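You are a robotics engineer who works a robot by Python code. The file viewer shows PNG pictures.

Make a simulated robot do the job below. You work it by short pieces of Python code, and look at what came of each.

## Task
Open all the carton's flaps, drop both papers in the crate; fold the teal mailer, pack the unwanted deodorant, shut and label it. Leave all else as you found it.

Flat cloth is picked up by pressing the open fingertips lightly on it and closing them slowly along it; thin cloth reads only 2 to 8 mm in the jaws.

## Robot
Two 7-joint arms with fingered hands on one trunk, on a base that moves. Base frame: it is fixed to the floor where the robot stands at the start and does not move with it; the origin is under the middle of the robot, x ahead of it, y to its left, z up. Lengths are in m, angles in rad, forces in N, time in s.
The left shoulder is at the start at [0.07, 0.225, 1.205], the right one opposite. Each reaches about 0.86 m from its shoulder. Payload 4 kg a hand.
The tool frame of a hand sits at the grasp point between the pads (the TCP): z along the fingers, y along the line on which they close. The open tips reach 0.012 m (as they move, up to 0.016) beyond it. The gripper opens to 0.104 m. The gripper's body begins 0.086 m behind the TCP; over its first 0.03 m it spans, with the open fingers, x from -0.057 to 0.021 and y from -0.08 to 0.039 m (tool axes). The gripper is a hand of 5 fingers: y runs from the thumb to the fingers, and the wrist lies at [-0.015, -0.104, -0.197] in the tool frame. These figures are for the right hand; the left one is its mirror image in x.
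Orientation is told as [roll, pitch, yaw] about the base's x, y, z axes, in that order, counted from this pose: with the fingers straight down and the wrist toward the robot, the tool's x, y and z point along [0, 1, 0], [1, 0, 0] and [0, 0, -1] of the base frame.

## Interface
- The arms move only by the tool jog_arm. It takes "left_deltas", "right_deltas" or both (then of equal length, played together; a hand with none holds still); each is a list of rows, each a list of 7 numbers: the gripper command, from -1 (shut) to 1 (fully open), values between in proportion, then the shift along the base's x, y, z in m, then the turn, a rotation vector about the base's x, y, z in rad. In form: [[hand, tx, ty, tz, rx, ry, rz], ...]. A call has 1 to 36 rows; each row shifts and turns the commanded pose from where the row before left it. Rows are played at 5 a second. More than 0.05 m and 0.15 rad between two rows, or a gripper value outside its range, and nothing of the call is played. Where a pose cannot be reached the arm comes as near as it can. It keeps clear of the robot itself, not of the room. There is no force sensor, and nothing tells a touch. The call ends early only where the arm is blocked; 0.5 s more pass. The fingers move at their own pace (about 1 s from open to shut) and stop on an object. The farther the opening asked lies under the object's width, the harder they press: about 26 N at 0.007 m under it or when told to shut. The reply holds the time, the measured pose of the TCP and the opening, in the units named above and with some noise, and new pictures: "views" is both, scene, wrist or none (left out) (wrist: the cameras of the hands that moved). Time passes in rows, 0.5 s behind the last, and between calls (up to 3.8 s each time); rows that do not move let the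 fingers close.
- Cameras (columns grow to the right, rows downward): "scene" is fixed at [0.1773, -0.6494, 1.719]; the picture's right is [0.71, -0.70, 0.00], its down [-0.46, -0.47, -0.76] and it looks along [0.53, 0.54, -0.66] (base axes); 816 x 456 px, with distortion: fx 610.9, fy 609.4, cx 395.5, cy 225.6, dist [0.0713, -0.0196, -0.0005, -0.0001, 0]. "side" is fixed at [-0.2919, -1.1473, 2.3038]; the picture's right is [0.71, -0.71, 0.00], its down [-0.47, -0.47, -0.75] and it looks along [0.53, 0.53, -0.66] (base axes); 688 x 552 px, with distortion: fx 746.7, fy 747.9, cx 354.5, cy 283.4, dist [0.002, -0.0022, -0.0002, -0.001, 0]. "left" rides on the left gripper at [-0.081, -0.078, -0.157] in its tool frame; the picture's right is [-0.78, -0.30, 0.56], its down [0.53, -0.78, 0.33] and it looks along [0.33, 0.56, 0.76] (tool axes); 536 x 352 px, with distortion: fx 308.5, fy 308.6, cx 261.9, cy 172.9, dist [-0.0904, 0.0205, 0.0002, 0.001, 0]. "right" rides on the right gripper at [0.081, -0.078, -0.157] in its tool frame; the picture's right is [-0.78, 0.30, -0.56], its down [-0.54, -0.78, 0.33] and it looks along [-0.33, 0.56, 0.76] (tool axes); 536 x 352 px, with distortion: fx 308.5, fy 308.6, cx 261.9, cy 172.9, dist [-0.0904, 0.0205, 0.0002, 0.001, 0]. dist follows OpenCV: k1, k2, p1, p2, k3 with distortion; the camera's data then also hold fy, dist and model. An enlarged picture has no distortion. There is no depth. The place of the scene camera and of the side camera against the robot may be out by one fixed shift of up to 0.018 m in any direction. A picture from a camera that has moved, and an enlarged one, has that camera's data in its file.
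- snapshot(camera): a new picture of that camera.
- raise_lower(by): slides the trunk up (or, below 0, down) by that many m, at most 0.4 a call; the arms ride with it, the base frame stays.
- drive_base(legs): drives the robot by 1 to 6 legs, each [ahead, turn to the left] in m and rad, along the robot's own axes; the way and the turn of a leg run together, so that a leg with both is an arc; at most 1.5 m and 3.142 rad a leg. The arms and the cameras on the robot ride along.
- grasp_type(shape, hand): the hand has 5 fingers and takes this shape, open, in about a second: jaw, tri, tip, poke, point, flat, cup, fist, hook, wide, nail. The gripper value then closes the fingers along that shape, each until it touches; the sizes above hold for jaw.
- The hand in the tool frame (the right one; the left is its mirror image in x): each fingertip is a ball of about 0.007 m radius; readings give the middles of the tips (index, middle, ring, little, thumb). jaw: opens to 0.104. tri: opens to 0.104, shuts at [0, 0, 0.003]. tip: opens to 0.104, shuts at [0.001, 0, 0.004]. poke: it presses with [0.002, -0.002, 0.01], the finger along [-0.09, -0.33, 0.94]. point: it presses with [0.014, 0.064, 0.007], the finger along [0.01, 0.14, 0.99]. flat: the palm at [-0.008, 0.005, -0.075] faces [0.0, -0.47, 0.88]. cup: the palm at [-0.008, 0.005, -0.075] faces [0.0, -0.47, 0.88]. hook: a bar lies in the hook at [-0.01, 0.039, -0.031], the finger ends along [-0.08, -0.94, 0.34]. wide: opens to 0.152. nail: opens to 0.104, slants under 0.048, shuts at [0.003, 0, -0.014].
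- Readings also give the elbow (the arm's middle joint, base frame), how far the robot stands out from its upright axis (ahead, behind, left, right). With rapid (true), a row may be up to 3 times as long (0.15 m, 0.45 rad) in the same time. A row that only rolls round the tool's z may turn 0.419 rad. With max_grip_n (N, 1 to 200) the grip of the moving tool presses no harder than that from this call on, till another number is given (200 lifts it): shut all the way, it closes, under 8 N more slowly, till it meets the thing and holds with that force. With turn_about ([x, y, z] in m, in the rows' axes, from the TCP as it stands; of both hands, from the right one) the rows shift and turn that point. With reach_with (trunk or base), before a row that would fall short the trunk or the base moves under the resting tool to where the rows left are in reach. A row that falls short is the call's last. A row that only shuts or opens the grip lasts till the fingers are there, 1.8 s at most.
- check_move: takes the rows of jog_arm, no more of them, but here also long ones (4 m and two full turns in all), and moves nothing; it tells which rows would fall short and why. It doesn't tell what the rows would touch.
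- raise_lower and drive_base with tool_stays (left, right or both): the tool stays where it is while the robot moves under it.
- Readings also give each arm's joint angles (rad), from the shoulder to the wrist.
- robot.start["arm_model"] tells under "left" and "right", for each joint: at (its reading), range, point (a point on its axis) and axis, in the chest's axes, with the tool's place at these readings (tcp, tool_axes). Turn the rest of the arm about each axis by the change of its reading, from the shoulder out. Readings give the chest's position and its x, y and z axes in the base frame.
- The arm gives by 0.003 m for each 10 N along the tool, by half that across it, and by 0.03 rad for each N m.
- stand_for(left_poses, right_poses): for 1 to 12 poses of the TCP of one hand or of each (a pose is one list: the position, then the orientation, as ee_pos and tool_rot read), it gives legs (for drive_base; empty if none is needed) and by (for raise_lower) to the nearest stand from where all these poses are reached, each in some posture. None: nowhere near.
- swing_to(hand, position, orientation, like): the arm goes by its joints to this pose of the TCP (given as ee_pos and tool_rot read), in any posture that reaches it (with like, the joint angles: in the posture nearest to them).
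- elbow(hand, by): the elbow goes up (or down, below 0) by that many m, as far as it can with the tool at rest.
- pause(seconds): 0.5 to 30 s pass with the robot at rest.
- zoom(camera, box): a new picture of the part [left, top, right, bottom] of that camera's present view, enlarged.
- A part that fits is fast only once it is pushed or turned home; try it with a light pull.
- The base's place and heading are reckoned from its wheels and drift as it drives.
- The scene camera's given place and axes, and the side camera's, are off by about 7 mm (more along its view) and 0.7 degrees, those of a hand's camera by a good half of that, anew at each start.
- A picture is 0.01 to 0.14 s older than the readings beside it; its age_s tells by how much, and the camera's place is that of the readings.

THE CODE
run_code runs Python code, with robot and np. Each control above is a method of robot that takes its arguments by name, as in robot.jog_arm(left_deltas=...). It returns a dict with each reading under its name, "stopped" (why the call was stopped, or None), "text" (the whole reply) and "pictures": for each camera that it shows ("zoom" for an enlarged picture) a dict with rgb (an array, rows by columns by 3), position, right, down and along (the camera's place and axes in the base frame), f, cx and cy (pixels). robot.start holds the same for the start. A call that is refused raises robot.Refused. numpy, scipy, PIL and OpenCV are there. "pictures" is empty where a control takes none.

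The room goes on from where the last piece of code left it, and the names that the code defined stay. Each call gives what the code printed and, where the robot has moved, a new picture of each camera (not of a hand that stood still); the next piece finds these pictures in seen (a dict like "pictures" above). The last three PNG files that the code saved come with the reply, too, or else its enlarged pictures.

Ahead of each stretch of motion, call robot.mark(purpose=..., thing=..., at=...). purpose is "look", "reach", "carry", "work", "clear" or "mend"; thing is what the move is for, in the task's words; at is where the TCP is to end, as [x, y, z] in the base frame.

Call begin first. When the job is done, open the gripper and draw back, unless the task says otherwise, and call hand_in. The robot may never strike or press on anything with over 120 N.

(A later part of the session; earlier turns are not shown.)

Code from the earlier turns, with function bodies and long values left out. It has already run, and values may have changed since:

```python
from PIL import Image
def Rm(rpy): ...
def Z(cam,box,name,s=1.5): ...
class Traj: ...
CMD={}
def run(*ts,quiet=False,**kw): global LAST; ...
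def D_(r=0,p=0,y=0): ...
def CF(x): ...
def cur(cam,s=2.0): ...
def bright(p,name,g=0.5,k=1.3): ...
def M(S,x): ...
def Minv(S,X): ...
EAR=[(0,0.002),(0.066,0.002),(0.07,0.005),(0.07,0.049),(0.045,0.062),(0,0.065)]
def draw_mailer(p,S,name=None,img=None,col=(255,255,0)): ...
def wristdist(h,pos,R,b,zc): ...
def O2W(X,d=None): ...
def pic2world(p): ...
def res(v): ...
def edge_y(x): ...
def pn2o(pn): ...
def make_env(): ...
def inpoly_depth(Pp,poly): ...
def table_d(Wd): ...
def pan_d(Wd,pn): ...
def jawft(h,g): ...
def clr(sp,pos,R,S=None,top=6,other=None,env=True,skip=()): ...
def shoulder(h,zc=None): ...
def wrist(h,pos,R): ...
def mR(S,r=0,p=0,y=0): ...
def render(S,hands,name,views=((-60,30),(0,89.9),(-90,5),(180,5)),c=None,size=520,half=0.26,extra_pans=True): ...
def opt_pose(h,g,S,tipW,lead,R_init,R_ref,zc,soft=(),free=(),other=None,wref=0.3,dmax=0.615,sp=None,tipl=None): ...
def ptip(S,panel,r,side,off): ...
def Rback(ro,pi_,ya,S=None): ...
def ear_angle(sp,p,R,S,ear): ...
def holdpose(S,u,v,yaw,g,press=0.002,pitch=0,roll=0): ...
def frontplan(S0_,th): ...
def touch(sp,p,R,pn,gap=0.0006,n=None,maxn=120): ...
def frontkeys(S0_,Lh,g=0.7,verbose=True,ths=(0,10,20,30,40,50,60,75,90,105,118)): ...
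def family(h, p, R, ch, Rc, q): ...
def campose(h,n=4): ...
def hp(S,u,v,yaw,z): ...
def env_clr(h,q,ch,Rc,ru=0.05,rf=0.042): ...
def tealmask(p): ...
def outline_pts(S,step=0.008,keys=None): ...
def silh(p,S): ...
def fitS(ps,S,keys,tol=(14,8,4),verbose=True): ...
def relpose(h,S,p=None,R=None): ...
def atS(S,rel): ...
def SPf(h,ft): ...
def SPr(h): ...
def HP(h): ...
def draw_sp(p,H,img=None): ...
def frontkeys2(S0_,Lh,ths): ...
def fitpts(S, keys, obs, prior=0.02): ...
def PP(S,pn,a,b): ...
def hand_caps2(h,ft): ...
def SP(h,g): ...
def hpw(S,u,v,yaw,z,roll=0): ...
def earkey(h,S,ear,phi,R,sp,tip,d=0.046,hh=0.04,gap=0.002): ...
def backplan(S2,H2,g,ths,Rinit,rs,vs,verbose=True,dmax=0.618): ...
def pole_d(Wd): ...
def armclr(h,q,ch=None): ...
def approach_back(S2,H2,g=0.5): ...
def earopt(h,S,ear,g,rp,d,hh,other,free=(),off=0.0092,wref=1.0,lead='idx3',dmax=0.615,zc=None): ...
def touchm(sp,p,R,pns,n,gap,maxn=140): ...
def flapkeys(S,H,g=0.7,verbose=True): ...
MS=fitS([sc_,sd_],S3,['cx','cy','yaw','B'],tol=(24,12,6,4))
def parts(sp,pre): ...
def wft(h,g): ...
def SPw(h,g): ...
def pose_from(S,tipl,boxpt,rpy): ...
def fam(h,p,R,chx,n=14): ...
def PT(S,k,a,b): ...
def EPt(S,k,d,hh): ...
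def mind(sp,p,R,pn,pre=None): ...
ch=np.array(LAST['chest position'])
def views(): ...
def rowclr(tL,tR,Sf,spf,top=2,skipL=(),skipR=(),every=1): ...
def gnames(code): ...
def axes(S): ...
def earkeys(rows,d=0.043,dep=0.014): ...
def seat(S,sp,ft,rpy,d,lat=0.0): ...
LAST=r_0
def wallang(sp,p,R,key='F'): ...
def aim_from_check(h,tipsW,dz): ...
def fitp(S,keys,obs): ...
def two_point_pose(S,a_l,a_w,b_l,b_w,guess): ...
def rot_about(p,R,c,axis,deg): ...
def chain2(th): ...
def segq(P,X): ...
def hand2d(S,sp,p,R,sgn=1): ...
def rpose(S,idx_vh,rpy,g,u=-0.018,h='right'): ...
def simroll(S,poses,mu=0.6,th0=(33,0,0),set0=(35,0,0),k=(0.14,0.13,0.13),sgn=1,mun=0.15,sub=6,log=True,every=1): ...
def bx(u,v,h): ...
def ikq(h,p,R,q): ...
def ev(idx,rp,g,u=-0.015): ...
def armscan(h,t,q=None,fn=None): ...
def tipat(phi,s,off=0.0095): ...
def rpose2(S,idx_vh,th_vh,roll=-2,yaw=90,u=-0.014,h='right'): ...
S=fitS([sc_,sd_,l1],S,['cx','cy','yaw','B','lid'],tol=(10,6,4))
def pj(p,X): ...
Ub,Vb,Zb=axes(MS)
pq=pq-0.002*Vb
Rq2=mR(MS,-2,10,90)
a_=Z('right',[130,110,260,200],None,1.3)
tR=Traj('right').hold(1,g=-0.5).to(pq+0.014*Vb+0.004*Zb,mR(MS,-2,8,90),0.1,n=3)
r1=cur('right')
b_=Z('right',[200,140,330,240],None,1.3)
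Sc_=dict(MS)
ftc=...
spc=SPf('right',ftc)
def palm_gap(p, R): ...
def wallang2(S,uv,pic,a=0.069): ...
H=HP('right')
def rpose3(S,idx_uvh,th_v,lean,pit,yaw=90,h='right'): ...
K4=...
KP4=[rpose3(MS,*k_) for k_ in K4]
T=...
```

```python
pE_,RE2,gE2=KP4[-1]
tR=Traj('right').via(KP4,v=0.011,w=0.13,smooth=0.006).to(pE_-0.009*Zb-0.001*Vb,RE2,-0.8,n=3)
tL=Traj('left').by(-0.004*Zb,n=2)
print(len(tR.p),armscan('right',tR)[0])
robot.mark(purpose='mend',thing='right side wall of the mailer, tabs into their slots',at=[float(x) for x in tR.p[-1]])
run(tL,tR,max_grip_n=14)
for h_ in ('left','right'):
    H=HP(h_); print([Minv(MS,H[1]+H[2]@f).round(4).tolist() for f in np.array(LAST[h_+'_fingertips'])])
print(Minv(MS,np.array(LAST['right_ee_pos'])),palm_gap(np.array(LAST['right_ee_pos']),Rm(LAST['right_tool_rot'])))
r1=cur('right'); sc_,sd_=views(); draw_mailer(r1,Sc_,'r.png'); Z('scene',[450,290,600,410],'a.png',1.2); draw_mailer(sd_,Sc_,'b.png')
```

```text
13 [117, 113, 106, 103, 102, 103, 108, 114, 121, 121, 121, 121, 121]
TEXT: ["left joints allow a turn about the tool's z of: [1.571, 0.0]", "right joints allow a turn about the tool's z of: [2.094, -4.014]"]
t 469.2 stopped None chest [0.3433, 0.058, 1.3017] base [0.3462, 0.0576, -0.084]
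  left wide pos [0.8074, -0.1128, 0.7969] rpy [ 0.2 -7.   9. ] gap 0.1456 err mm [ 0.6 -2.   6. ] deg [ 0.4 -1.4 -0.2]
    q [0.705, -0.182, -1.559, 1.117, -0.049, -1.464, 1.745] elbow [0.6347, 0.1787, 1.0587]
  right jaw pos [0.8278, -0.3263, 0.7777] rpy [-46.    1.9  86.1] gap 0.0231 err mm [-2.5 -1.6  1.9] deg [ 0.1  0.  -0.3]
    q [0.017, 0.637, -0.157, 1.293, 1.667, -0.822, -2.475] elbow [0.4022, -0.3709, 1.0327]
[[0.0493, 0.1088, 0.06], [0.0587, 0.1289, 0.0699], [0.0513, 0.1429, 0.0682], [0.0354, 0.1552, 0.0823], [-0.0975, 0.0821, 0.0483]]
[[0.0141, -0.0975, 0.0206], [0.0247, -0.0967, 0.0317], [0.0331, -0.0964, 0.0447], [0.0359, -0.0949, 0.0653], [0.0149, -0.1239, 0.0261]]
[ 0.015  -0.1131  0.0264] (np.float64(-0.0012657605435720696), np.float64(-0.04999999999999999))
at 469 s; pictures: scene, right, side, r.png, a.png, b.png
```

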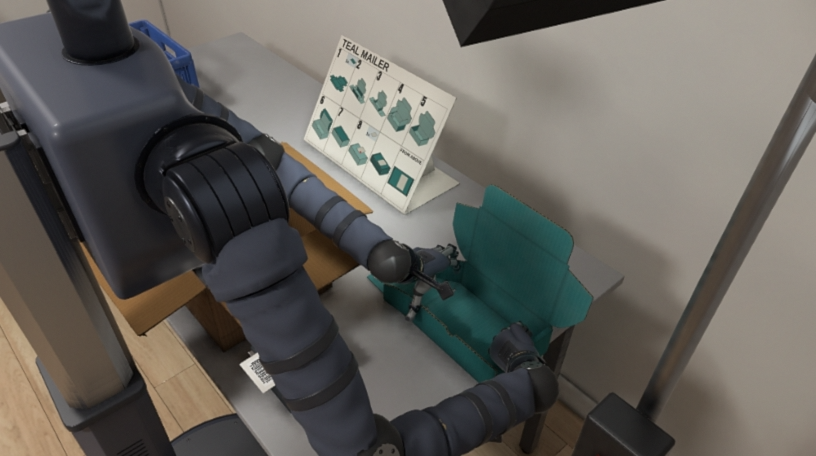

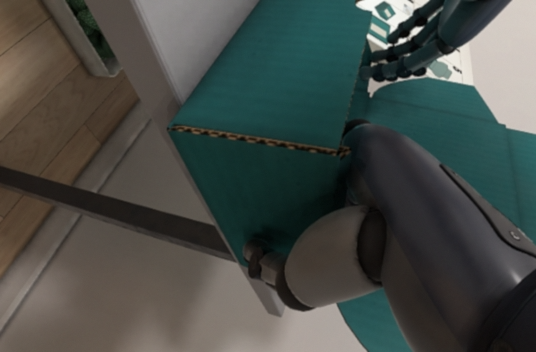

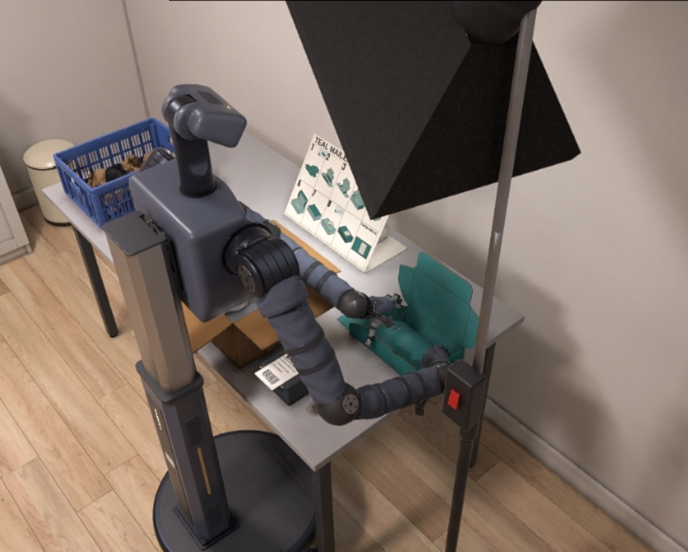

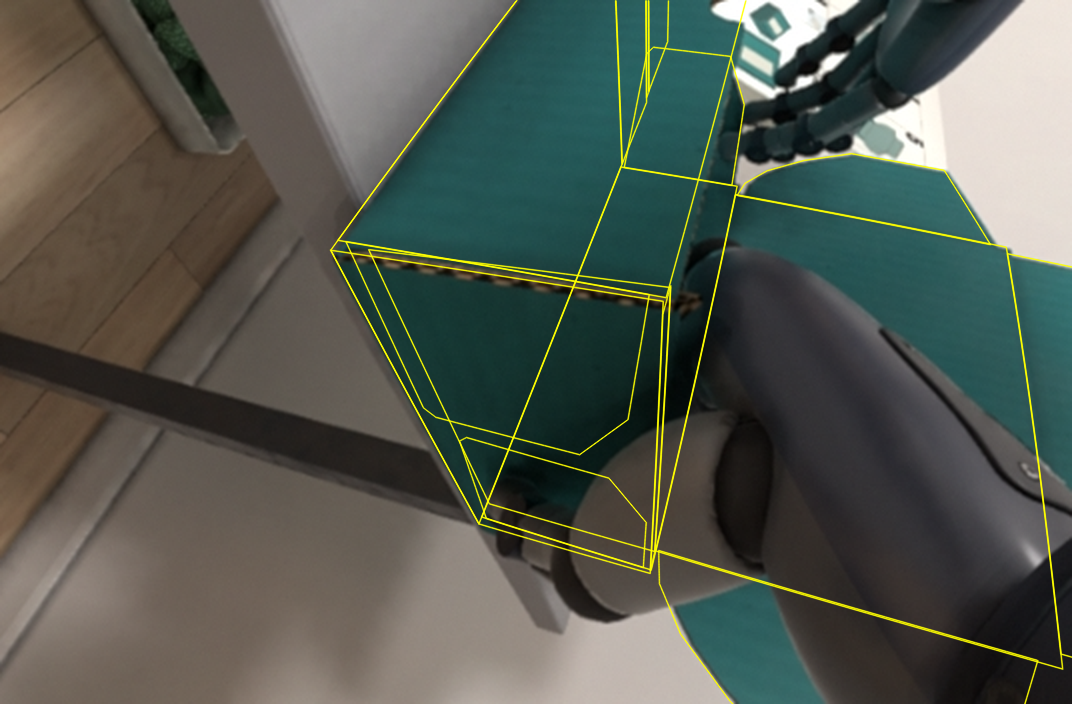

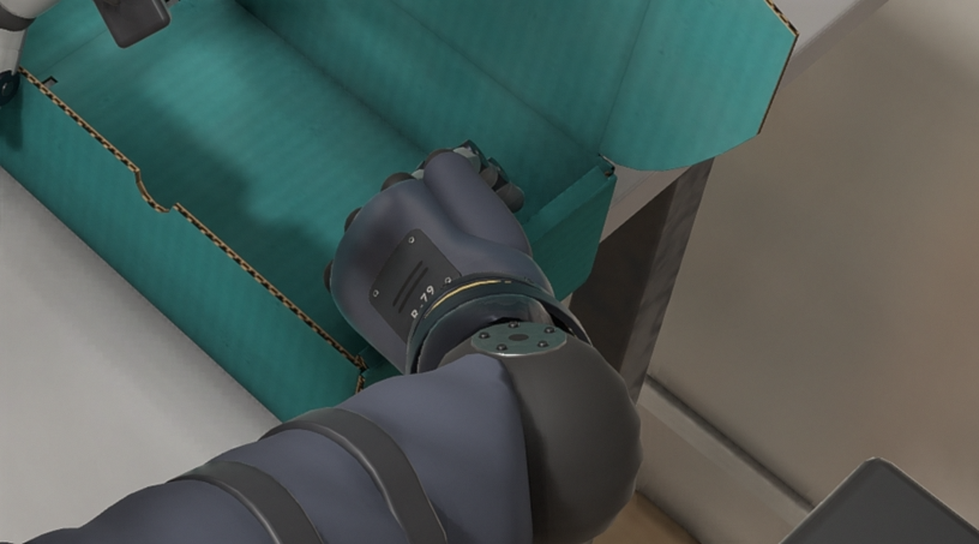

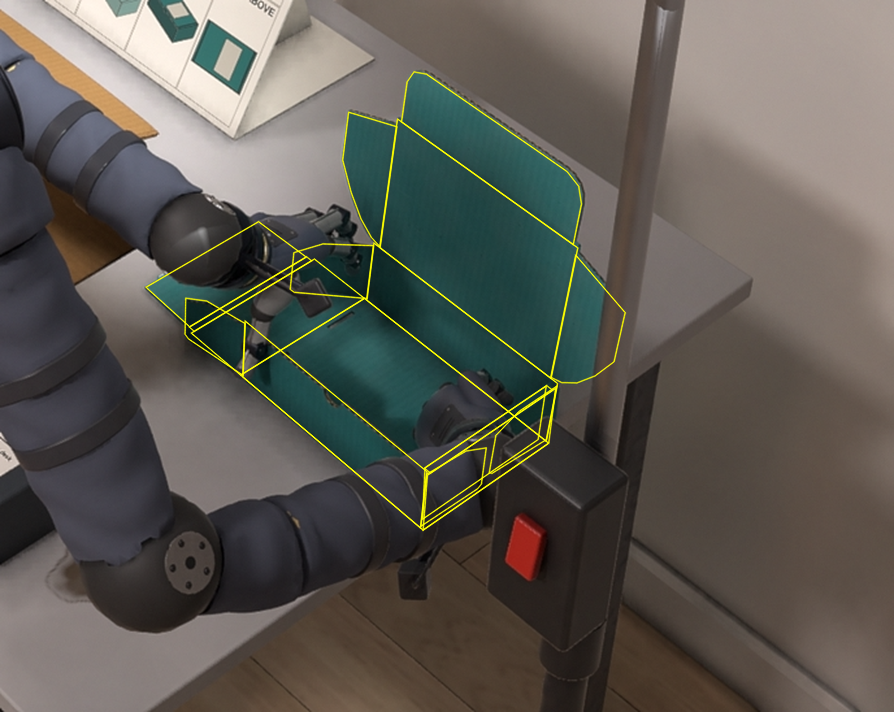

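```python
b_=Z('right',[315,115,395,215],None,1.3); bright(b_,'b.png',0.5,1.4)
c_=Z('right',[155,105,255,175],None,1.3); bright(c_,'c.png',0.6,1.3)
print(pj(b_,bx(-0.074,-0.1155,0.068)),pj(b_,bx(-0.074,-0.1155,0.073)),pj(b_,bx(-0.05,-0.107,0.0695)),pj(b_,bx(-0.05,-0.107,0.0745)),pj(c_,bx(-0.074,-0.1155,0)),pj(c_,bx(-0.074,-0.1155,0.005)))
```

```text
[237.0709 162.1495] [304.7609 172.6323] [265.3534 269.961 ] [321.048  279.8838] [ 88.8808 129.2388] [155.3611 139.5342]
at 469 s; pictures: b.png, c.png
```

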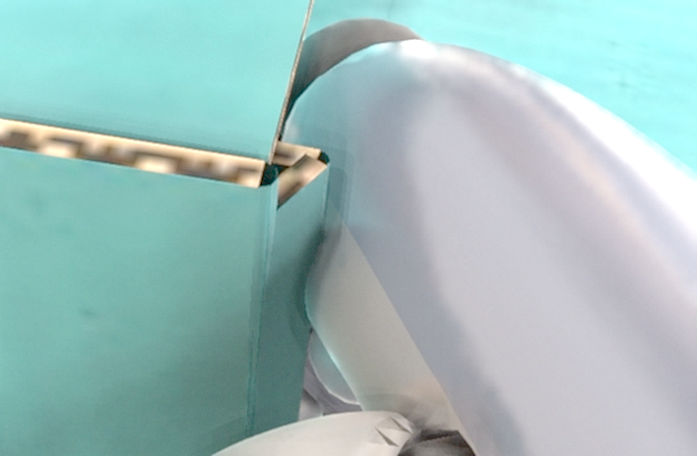

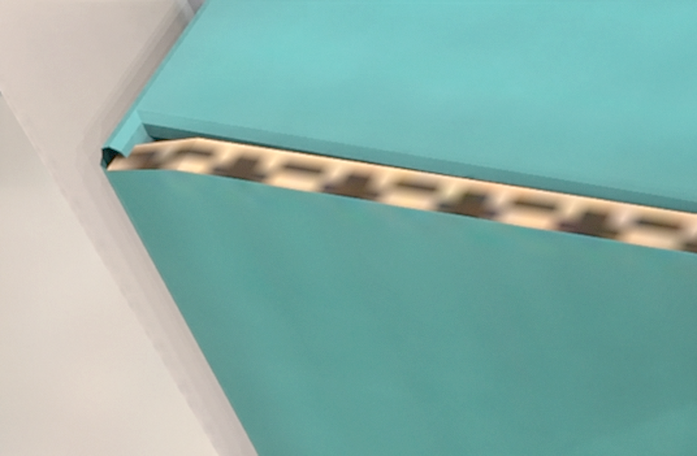

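```python
p5=CMD['right'][0].copy()
tR=Traj('right').hold(1,g=-1.0).to(p5-0.010*Zb,None,-1.0,n=4).hold(1)
robot.mark(purpose='work',thing='right side wall of the mailer, tabs pressed home',at=[float(x) for x in tR.p[-1]])
run(tR,max_grip_n=14)
H=HP('right'); print([Minv(MS,H[1]+H[2]@f).round(4).tolist() for f in np.array(LAST['right_fingertips'])])
print(Minv(MS,np.array(LAST['right_ee_pos'])),palm_gap(np.array(LAST['right_ee_pos']),Rm(LAST['right_tool_rot'])))
b_=Z('right',[305,115,385,215],None,1.3); bright(b_,'b.png',0.5,1.4)
c_=Z('right',[140,90,260,190],None,1.3); bright(c_,'c.png',0.6,1.3)
```

```text
TEXT: ["right joints allow a turn about the tool's z of: [2.094, -4.014]"]
t 470.9 stopped None chest [0.3415, 0.0592, 1.3011] base [0.3462, 0.0576, -0.084]
  right jaw pos [0.8286, -0.3293, 0.7744] rpy [-46.2   1.9  86.2] gap 0.0145 err mm [-1.7 -4.6  8.6] deg [ 0.  -0.2 -0.2]
    q [0.026, 0.627, -0.155, 1.269, 1.674, -0.826, -2.498] elbow [0.4081, -0.3654, 1.0334]
[[0.0131, -0.1052, 0.0162], [0.0256, -0.1035, 0.0293], [0.0346, -0.1053, 0.0425], [0.0368, -0.1021, 0.0619], [0.0168, -0.124, 0.0235]]
[ 0.016  -0.1161  0.0231] (np.float64(-0.007920565456229907), np.float64(-0.05399999999999999))
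at 471 s; pictures: scene, right, side, b.png, c.png
```

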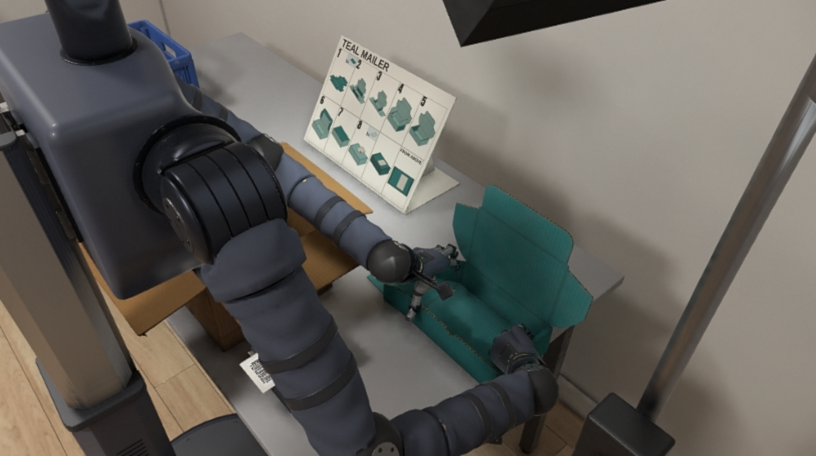

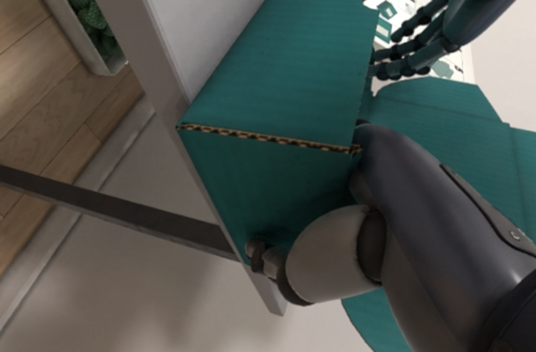

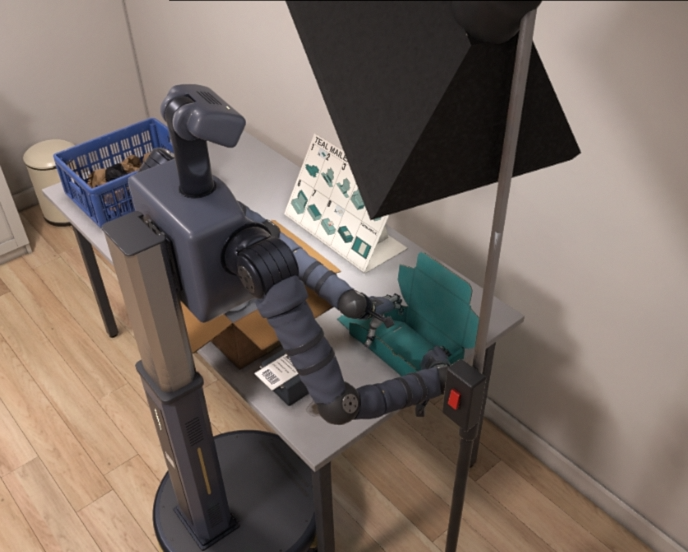

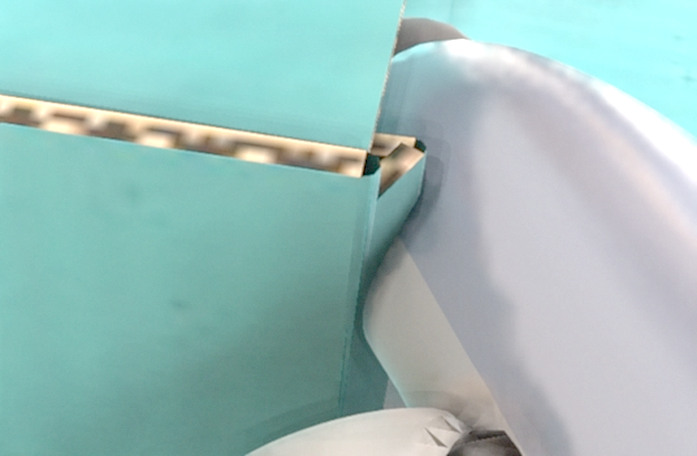

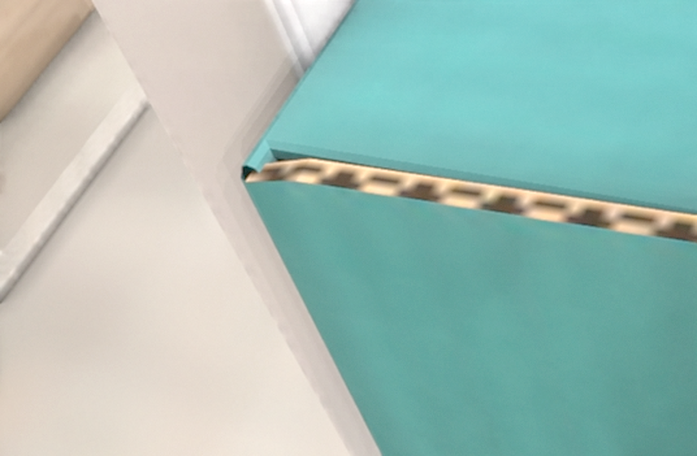

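```python
P0=bx(-0.074,-0.1155,0.068)
dv=pj(b_,P0+0.001*Vb)-pj(b_,P0); dz=pj(b_,P0+0.001*Zb)-pj(b_,P0); du=pj(b_,P0+0.001*Ub)-pj(b_,P0)
print(pj(b_,P0),du,dv,dz, Minv(MS,np.array(b_['position'])))
A2=np.c_[dv,dz]
print('outer face edge',np.linalg.solve(A2,[424-380,152-193]),'inner face edge',np.linalg.solve(A2,[402-381,143-160]))
print('hinge to hinge',np.linalg.solve(A2,np.array([420-372,147-165])-3.5*du))
print('board',np.linalg.solve(A2,[-2,-28]),np.linalg.solve(A2,[-1,-17]))
print('outer wall edge',np.linalg.solve(A2,[362,163-108]))
print('left slots in box frame')
l1=Z('left',[260,150,330,320],None,1.0); bright(l1,'a.png',0.7,1.3)
print(LAST['right_fingertips'])
```

```text
[351.8474 138.9116] [-0.9263  8.9105] [ 2.4428 -9.6359] [13.6063  2.0515] [-0.1541 -0.1881  0.0756]
outer face edge [4.7614 2.3789] inner face edge [2.0158 1.1815]
hinge to hinge [5.6889 2.7447]
board [ 2.7687 -0.6441] [ 1.6842 -0.3759]
outer wall edge [-0.042  26.6129]
left slots in box frame
[[0.0067, 0.0111, 0.0024], [-0.0114, 0.0124, 0.0023], [-0.0271, 0.0102, -0.0002], [-0.0427, 0.0127, -0.0121], [-0.0007, -0.008, 0.0005]]
at 471 s; pictures: a.png
```

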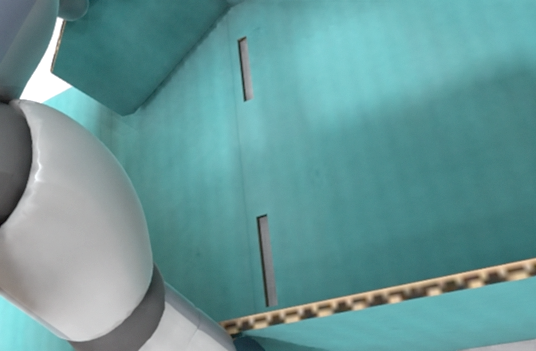

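```python
import inspect
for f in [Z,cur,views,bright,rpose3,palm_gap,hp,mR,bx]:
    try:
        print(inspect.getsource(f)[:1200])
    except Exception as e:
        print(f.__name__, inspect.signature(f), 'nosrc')
print(MS)
print(Sc_)
print(CMD)
a,b=views()
```

```text
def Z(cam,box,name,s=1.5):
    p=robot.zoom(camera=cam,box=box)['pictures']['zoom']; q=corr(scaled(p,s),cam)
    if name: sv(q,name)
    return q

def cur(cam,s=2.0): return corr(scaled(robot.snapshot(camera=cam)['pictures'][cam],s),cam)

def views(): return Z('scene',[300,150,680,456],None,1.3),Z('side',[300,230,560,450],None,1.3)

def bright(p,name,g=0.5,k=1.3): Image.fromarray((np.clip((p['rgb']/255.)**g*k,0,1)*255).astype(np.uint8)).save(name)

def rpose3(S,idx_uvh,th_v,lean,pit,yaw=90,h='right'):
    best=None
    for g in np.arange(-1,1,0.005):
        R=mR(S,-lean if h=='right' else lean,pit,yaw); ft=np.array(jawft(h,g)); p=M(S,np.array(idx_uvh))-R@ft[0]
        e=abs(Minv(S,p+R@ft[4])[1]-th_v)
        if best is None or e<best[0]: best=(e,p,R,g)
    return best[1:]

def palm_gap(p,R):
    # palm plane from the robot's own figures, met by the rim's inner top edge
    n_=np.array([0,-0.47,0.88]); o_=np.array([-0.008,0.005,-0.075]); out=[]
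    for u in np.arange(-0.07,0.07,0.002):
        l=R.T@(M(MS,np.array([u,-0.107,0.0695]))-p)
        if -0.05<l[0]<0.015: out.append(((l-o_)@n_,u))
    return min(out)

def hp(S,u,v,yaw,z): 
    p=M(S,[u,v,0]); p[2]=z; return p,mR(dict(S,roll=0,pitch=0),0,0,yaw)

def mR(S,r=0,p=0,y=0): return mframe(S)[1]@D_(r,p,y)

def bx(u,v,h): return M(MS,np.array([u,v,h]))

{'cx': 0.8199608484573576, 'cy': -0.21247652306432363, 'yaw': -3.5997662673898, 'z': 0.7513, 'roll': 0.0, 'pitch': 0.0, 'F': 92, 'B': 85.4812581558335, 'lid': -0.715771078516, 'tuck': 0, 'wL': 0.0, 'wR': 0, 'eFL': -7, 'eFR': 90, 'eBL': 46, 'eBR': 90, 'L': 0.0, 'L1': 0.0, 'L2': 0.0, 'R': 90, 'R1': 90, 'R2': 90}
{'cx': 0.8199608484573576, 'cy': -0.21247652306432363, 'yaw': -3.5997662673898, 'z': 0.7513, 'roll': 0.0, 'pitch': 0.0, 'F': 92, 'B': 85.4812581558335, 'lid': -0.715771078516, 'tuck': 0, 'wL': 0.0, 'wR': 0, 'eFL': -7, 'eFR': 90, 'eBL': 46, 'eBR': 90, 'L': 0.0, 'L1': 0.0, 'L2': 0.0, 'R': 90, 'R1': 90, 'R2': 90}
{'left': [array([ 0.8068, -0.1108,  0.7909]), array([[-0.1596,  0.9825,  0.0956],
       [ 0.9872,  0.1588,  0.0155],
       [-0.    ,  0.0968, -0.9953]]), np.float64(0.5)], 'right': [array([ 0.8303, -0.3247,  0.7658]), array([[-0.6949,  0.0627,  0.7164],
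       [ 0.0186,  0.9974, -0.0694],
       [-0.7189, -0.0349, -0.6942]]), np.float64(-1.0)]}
at 471 s; pictures: 513_zoom.png, 514_zoom.png
```

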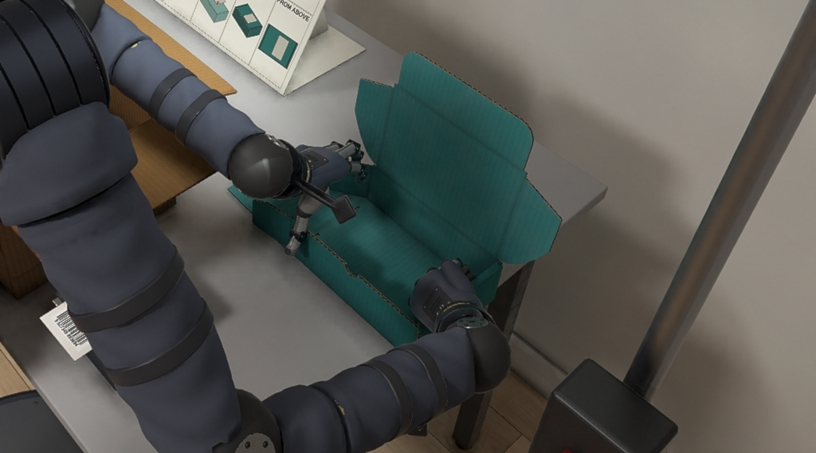

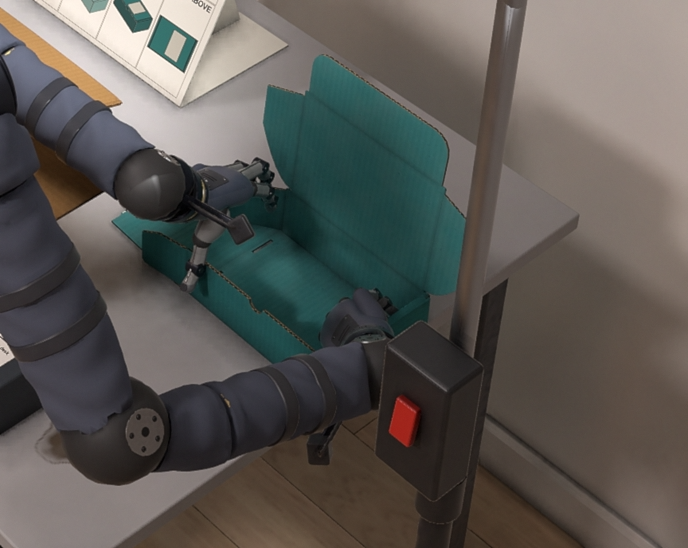

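```python
pr=cur('right',2.0); pl=cur('left',2.0)
bright(pr,'r.png'); bright(pl,'l.png')
```

```text
at 471 s; pictures: r.png, l.png
```

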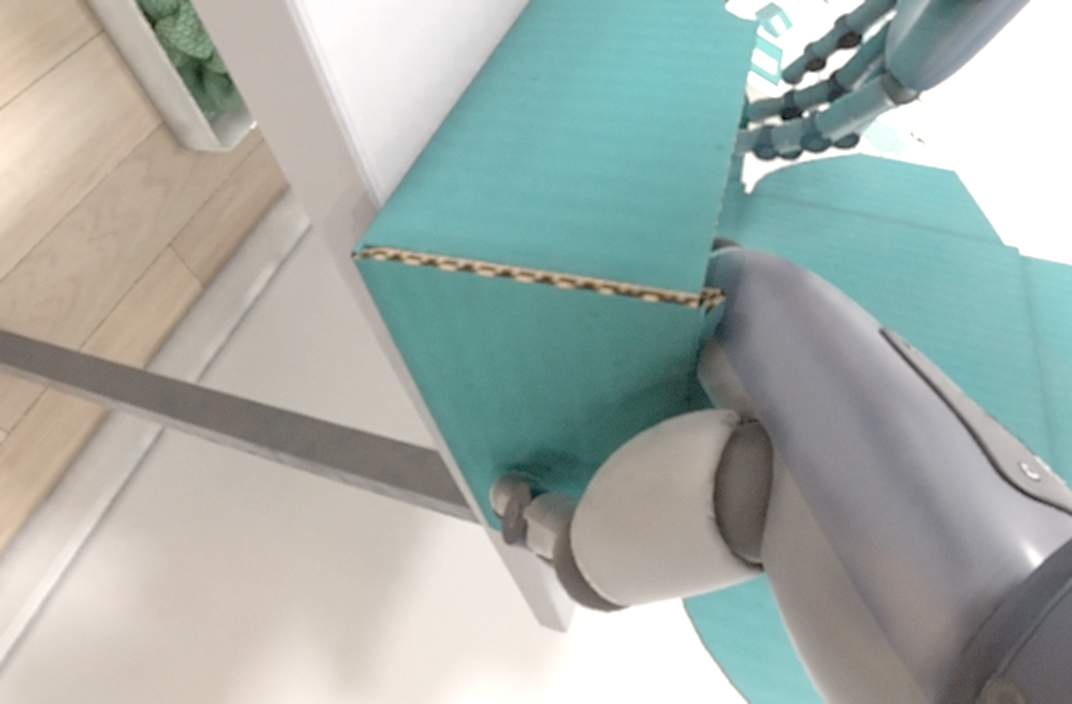

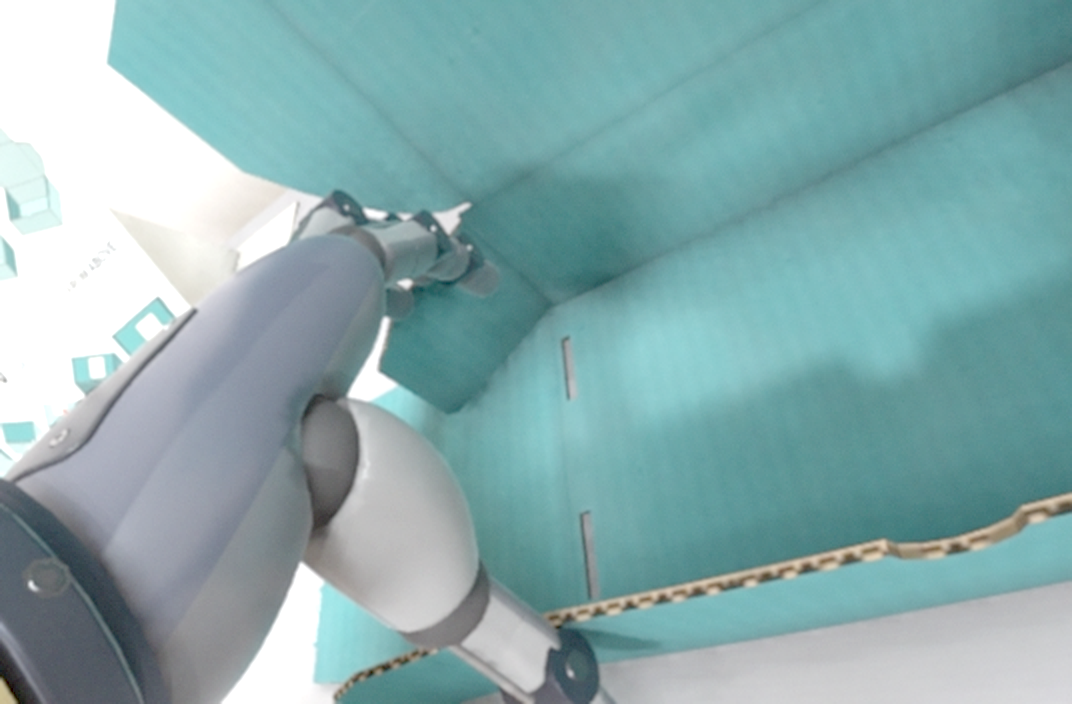

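```python
z1=Z('right',[305,115,385,185],None,1.6); bright(z1,'a.png',0.6,1.2)
z2=Z('right',[160,100,380,280],None,1.6); bright(z2,'b.png',0.6,1.2)
z3=Z('scene',[440,310,560,410],None,1.4); bright(z3,'c.png',0.6,1.3)
print(LAST['text'][:1500])
```

```text
time_s: 470.9
left_ee_pos: [0.8059, -0.1125, 0.7985]
left_tool_rot: [0.003, -0.124, 0.155]
left_finger_gap: 0.1456
left_shape: wide
left_fingertips: [[-0.005, 0.0699, -0.006], [0.0113, 0.0851, -0.0138], [0.0282, 0.0792, -0.0128], [0.0434, 0.0692, -0.0284], [0.0013, -0.0786, -0.012]]
left_joint angles: [0.705, -0.182, -1.559, 1.112, -0.049, -1.461, 1.745]
left_elbow: [0.6347, 0.1787, 1.0587]
right_ee_pos: [0.8286, -0.3293, 0.7744]
right_tool_rot: [-0.807, 0.034, 1.504]
right_finger_gap: 0.0145
right_shape: jaw
right_fingertips: [[0.0067, 0.0111, 0.0024], [-0.0114, 0.0124, 0.0023], [-0.0271, 0.0102, -0.0002], [-0.0427, 0.0127, -0.0121], [-0.0007, -0.008, 0.0005]]
right_joint angles: [0.026, 0.627, -0.155, 1.269, 1.674, -0.826, -2.498]
right_elbow: [0.4081, -0.3654, 1.0334]
right joints allow a turn about the tool's z of: [2.094, -4.014]
trunk travel left (down, up): [-0.796, 0.144]
robot x, y, heading: [0.3462, 0.0576, -0.084]
stands out: [0.563, 0.27, 0.308, 0.509]
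chest position: [0.3415, 0.0592, 1.3011]
chest axes: [[0.9964, -0.0843, 0.0034], [0.0843, 0.9964, -0.0006], [-0.0034, 0.0009, 1.0]]
at 471 s; pictures: a.png, b.png, c.png
```

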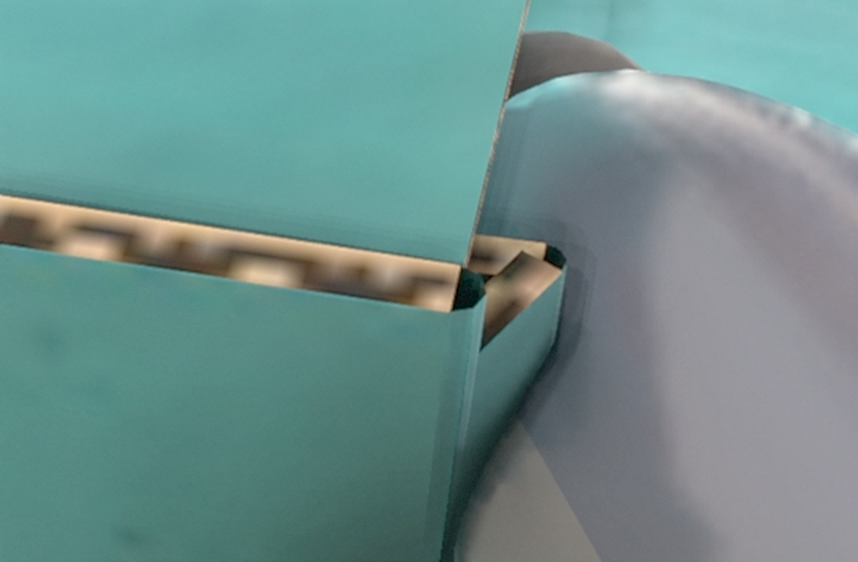

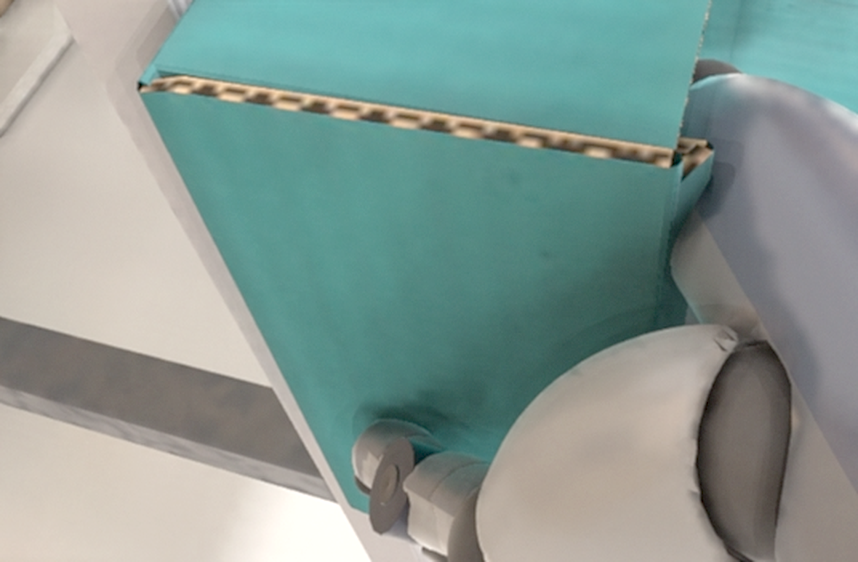

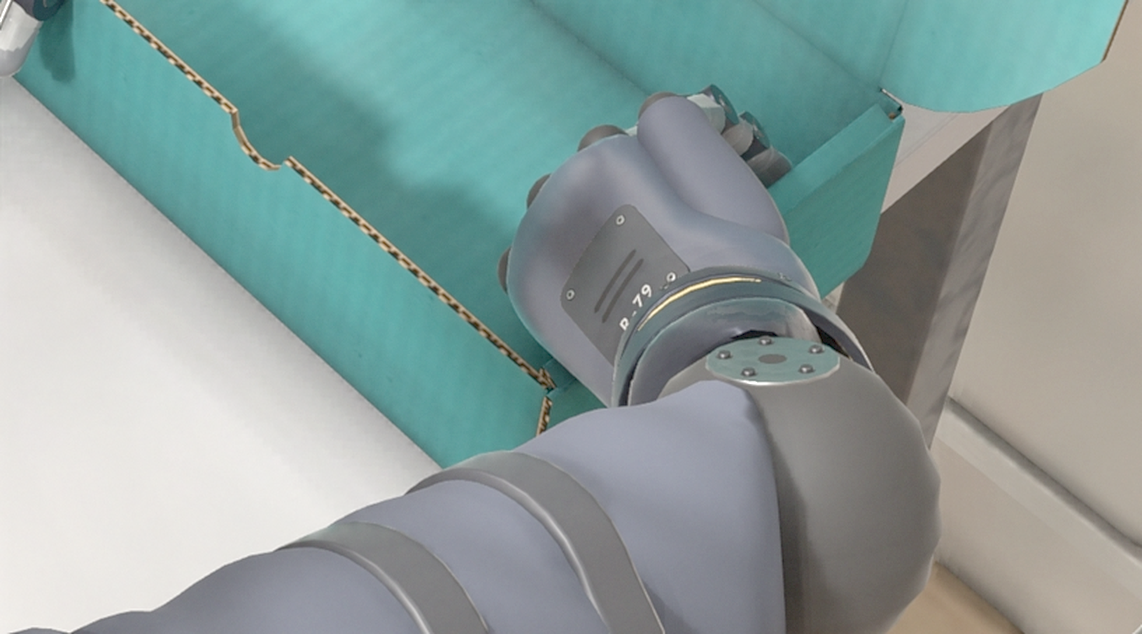

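```python
z1=Z('left',[250,150,330,215],None,1.8); bright(z1,'a.png',0.8,1.6)
z2=Z('left',[255,240,335,310],None,1.8); bright(z2,'b.png',0.8,1.6)
Rmeas=Rm(*LAST['right_tool_rot']) if False else None
print(EAR)
print(palm_gap(np.array(LAST['right_ee_pos']),D_(*np.degrees(LAST['right_tool_rot']))))
from scipy.spatial.transform import Rotation as Rot
for h in ('left','right'):
    Rme=D_(*np.degrees(LAST[h+'_tool_rot']))
    print(h,np.round((np.array(LAST[h+'_ee_pos'])-CMD[h][0])*1000,1),np.round(np.degrees(Rot.from_matrix(Rme@CMD[h][1].T).as_rotvec()),2))
```

```text
[(0, 0.002), (0.066, 0.002), (0.07, 0.005), (0.07, 0.049), (0.045, 0.062), (0, 0.065)]
(np.float64(-0.00792056545622988), np.float64(-0.05399999999999999))
left [-0.9 -1.7  7.6] [ 0.41 -1.5  -0.28]
right [-1.7 -4.6  8.6] [ 0.04 -0.24 -0.22]
at 471 s; pictures: a.png, b.png
```

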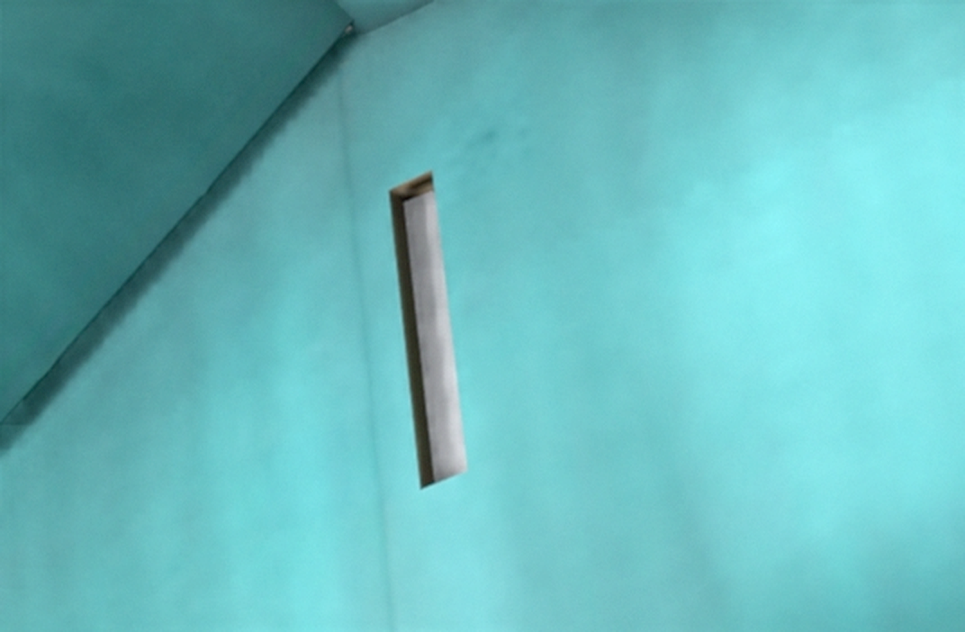

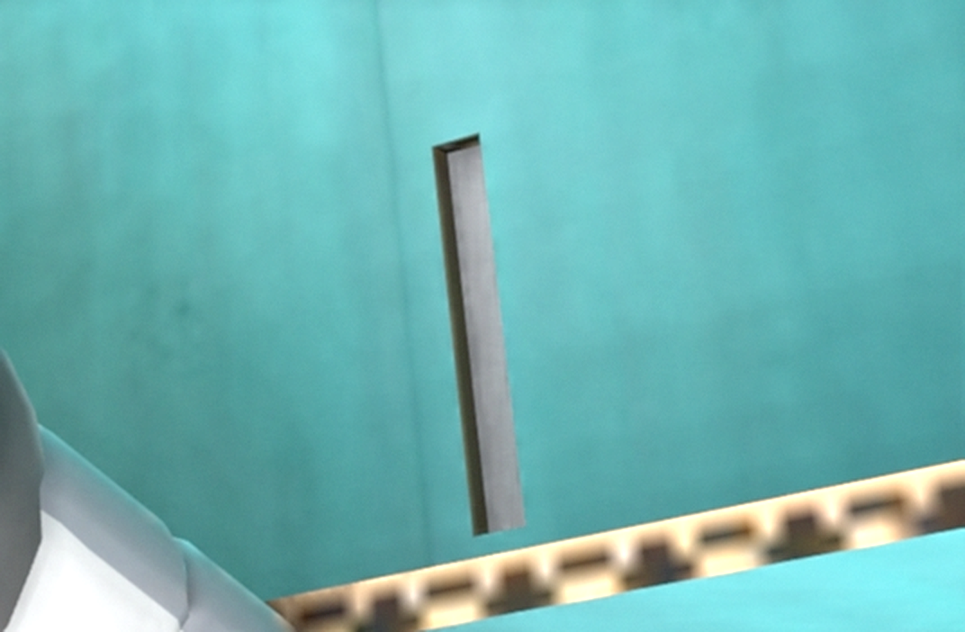

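```python
def rstate():
    p=np.array(LAST['right_ee_pos']); R=Rm(LAST['right_tool_rot']); ft=np.array(LAST['right_fingertips'])
    print('tcp',np.round(Minv(MS,p),4),'defl',np.round((p-CMD['right'][0])*1000,1),'gap',LAST['right_finger_gap'])
    print(np.round([Minv(MS,p+R@f) for f in ft],4).tolist())
rstate()
robot.mark(purpose='work',thing='teal mailer: right tabs pressed home',at=[float(x) for x in CMD['right'][0]])
t=Traj('right'); t.by([0,0,-0.002],n=5)
r=run(t,quiet=True,max_grip_n=5)
rstate()
z1=Z('right',[305,115,385,185],None,1.3); bright(z1,'a.png',0.6,1.2)
```

```text
tcp [ 0.016  -0.1161  0.0231] defl [-1.7 -4.6  8.6] gap 0.0145
[[0.0131, -0.1052, 0.0162], [0.0256, -0.1035, 0.0293], [0.0346, -0.1053, 0.0425], [0.0368, -0.1021, 0.0619], [0.0168, -0.124, 0.0235]]
TEXT: ["right joints allow a turn about the tool's z of: [2.094, -4.014]"]
tcp [ 0.0152 -0.1133  0.0201] defl [-2.3 -1.8  7.6] gap 0.0129
[[0.0134, -0.1018, 0.013], [0.0257, -0.1007, 0.025], [0.0341, -0.1025, 0.0392], [0.0363, -0.1008, 0.0586], [0.0163, -0.1241, 0.0179]]
at 472 s; pictures: scene, side, a.png
```

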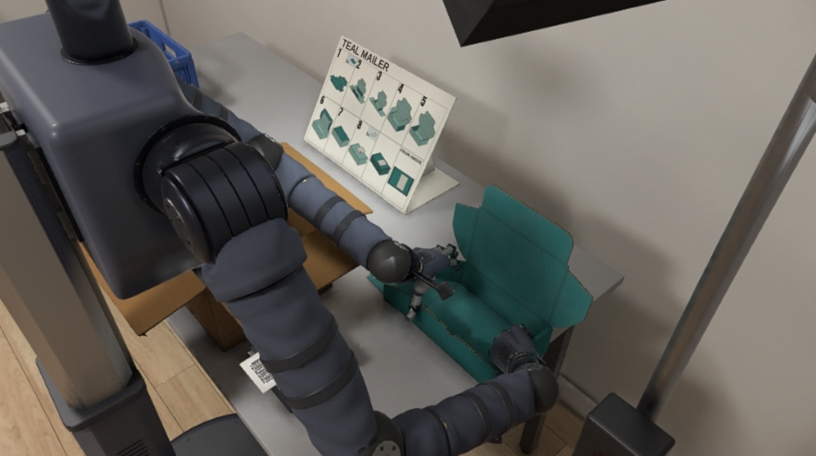

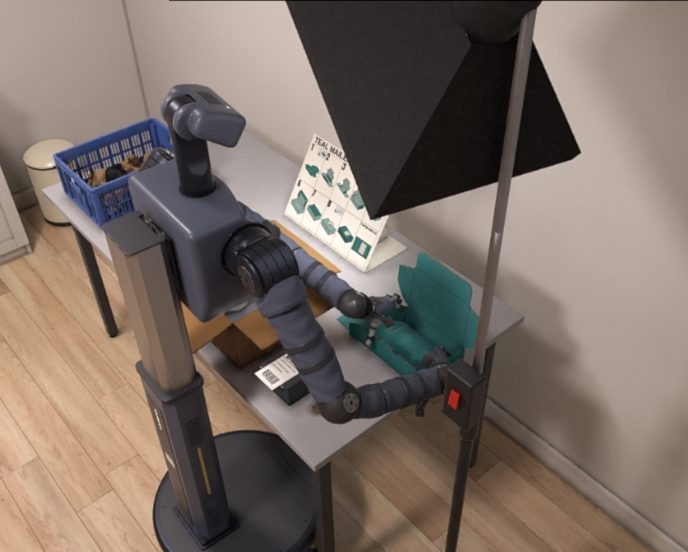

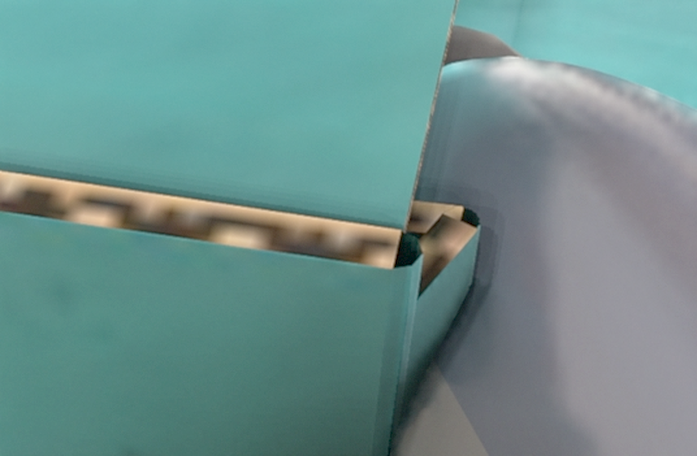

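```python
import os,glob
print(os.getcwd())
fs=sorted(glob.glob('/workdir/runs/start0/*.png'),key=os.path.getmtime)
print(len(fs)); print([os.path.basename(f) for f in fs[-150:]])
```

```text
/workdir/runs/start0
9
['z2.png', 'z3.png', 'z1.png', 'hold1.png', 'r.png', 'l.png', 'c.png', 'b.png', 'a.png']
at 472 s; pictures: none, as the robot has not moved
```

```python
names=[]
for k,v in list(globals().items()):
    if isinstance(v,dict) and 'rgb' in v: names.append((k,v))
    elif isinstance(v,(list,tuple)) and len(v) and isinstance(v[0],dict) and 'rgb' in v[0]:
        for i,w in enumerate(v):
            if isinstance(w,dict) and 'rgb' in w: names.append((k+'[%d]'%i,w))
print(len(names))
from PIL import ImageDraw
W=10; tw,th=196,140
sheet=Image.new('RGB',(W*tw,th*((len(names)+W-1)//W)))
for i,(k,v) in enumerate(names):
    im=Image.fromarray((np.clip((v['rgb']/255.)**0.7,0,1)*255).astype(np.uint8)); im.thumbnail((tw,th)); d=ImageDraw.Draw(im); d.text((2,2),k,fill=(255,255,0))
    sheet.paste(im,((i%W)*tw,(i//W)*th))
print(sheet.size); sheet.save('a.png')
```

```text
74
(1960, 1120)
at 472 s; pictures: a.png
```

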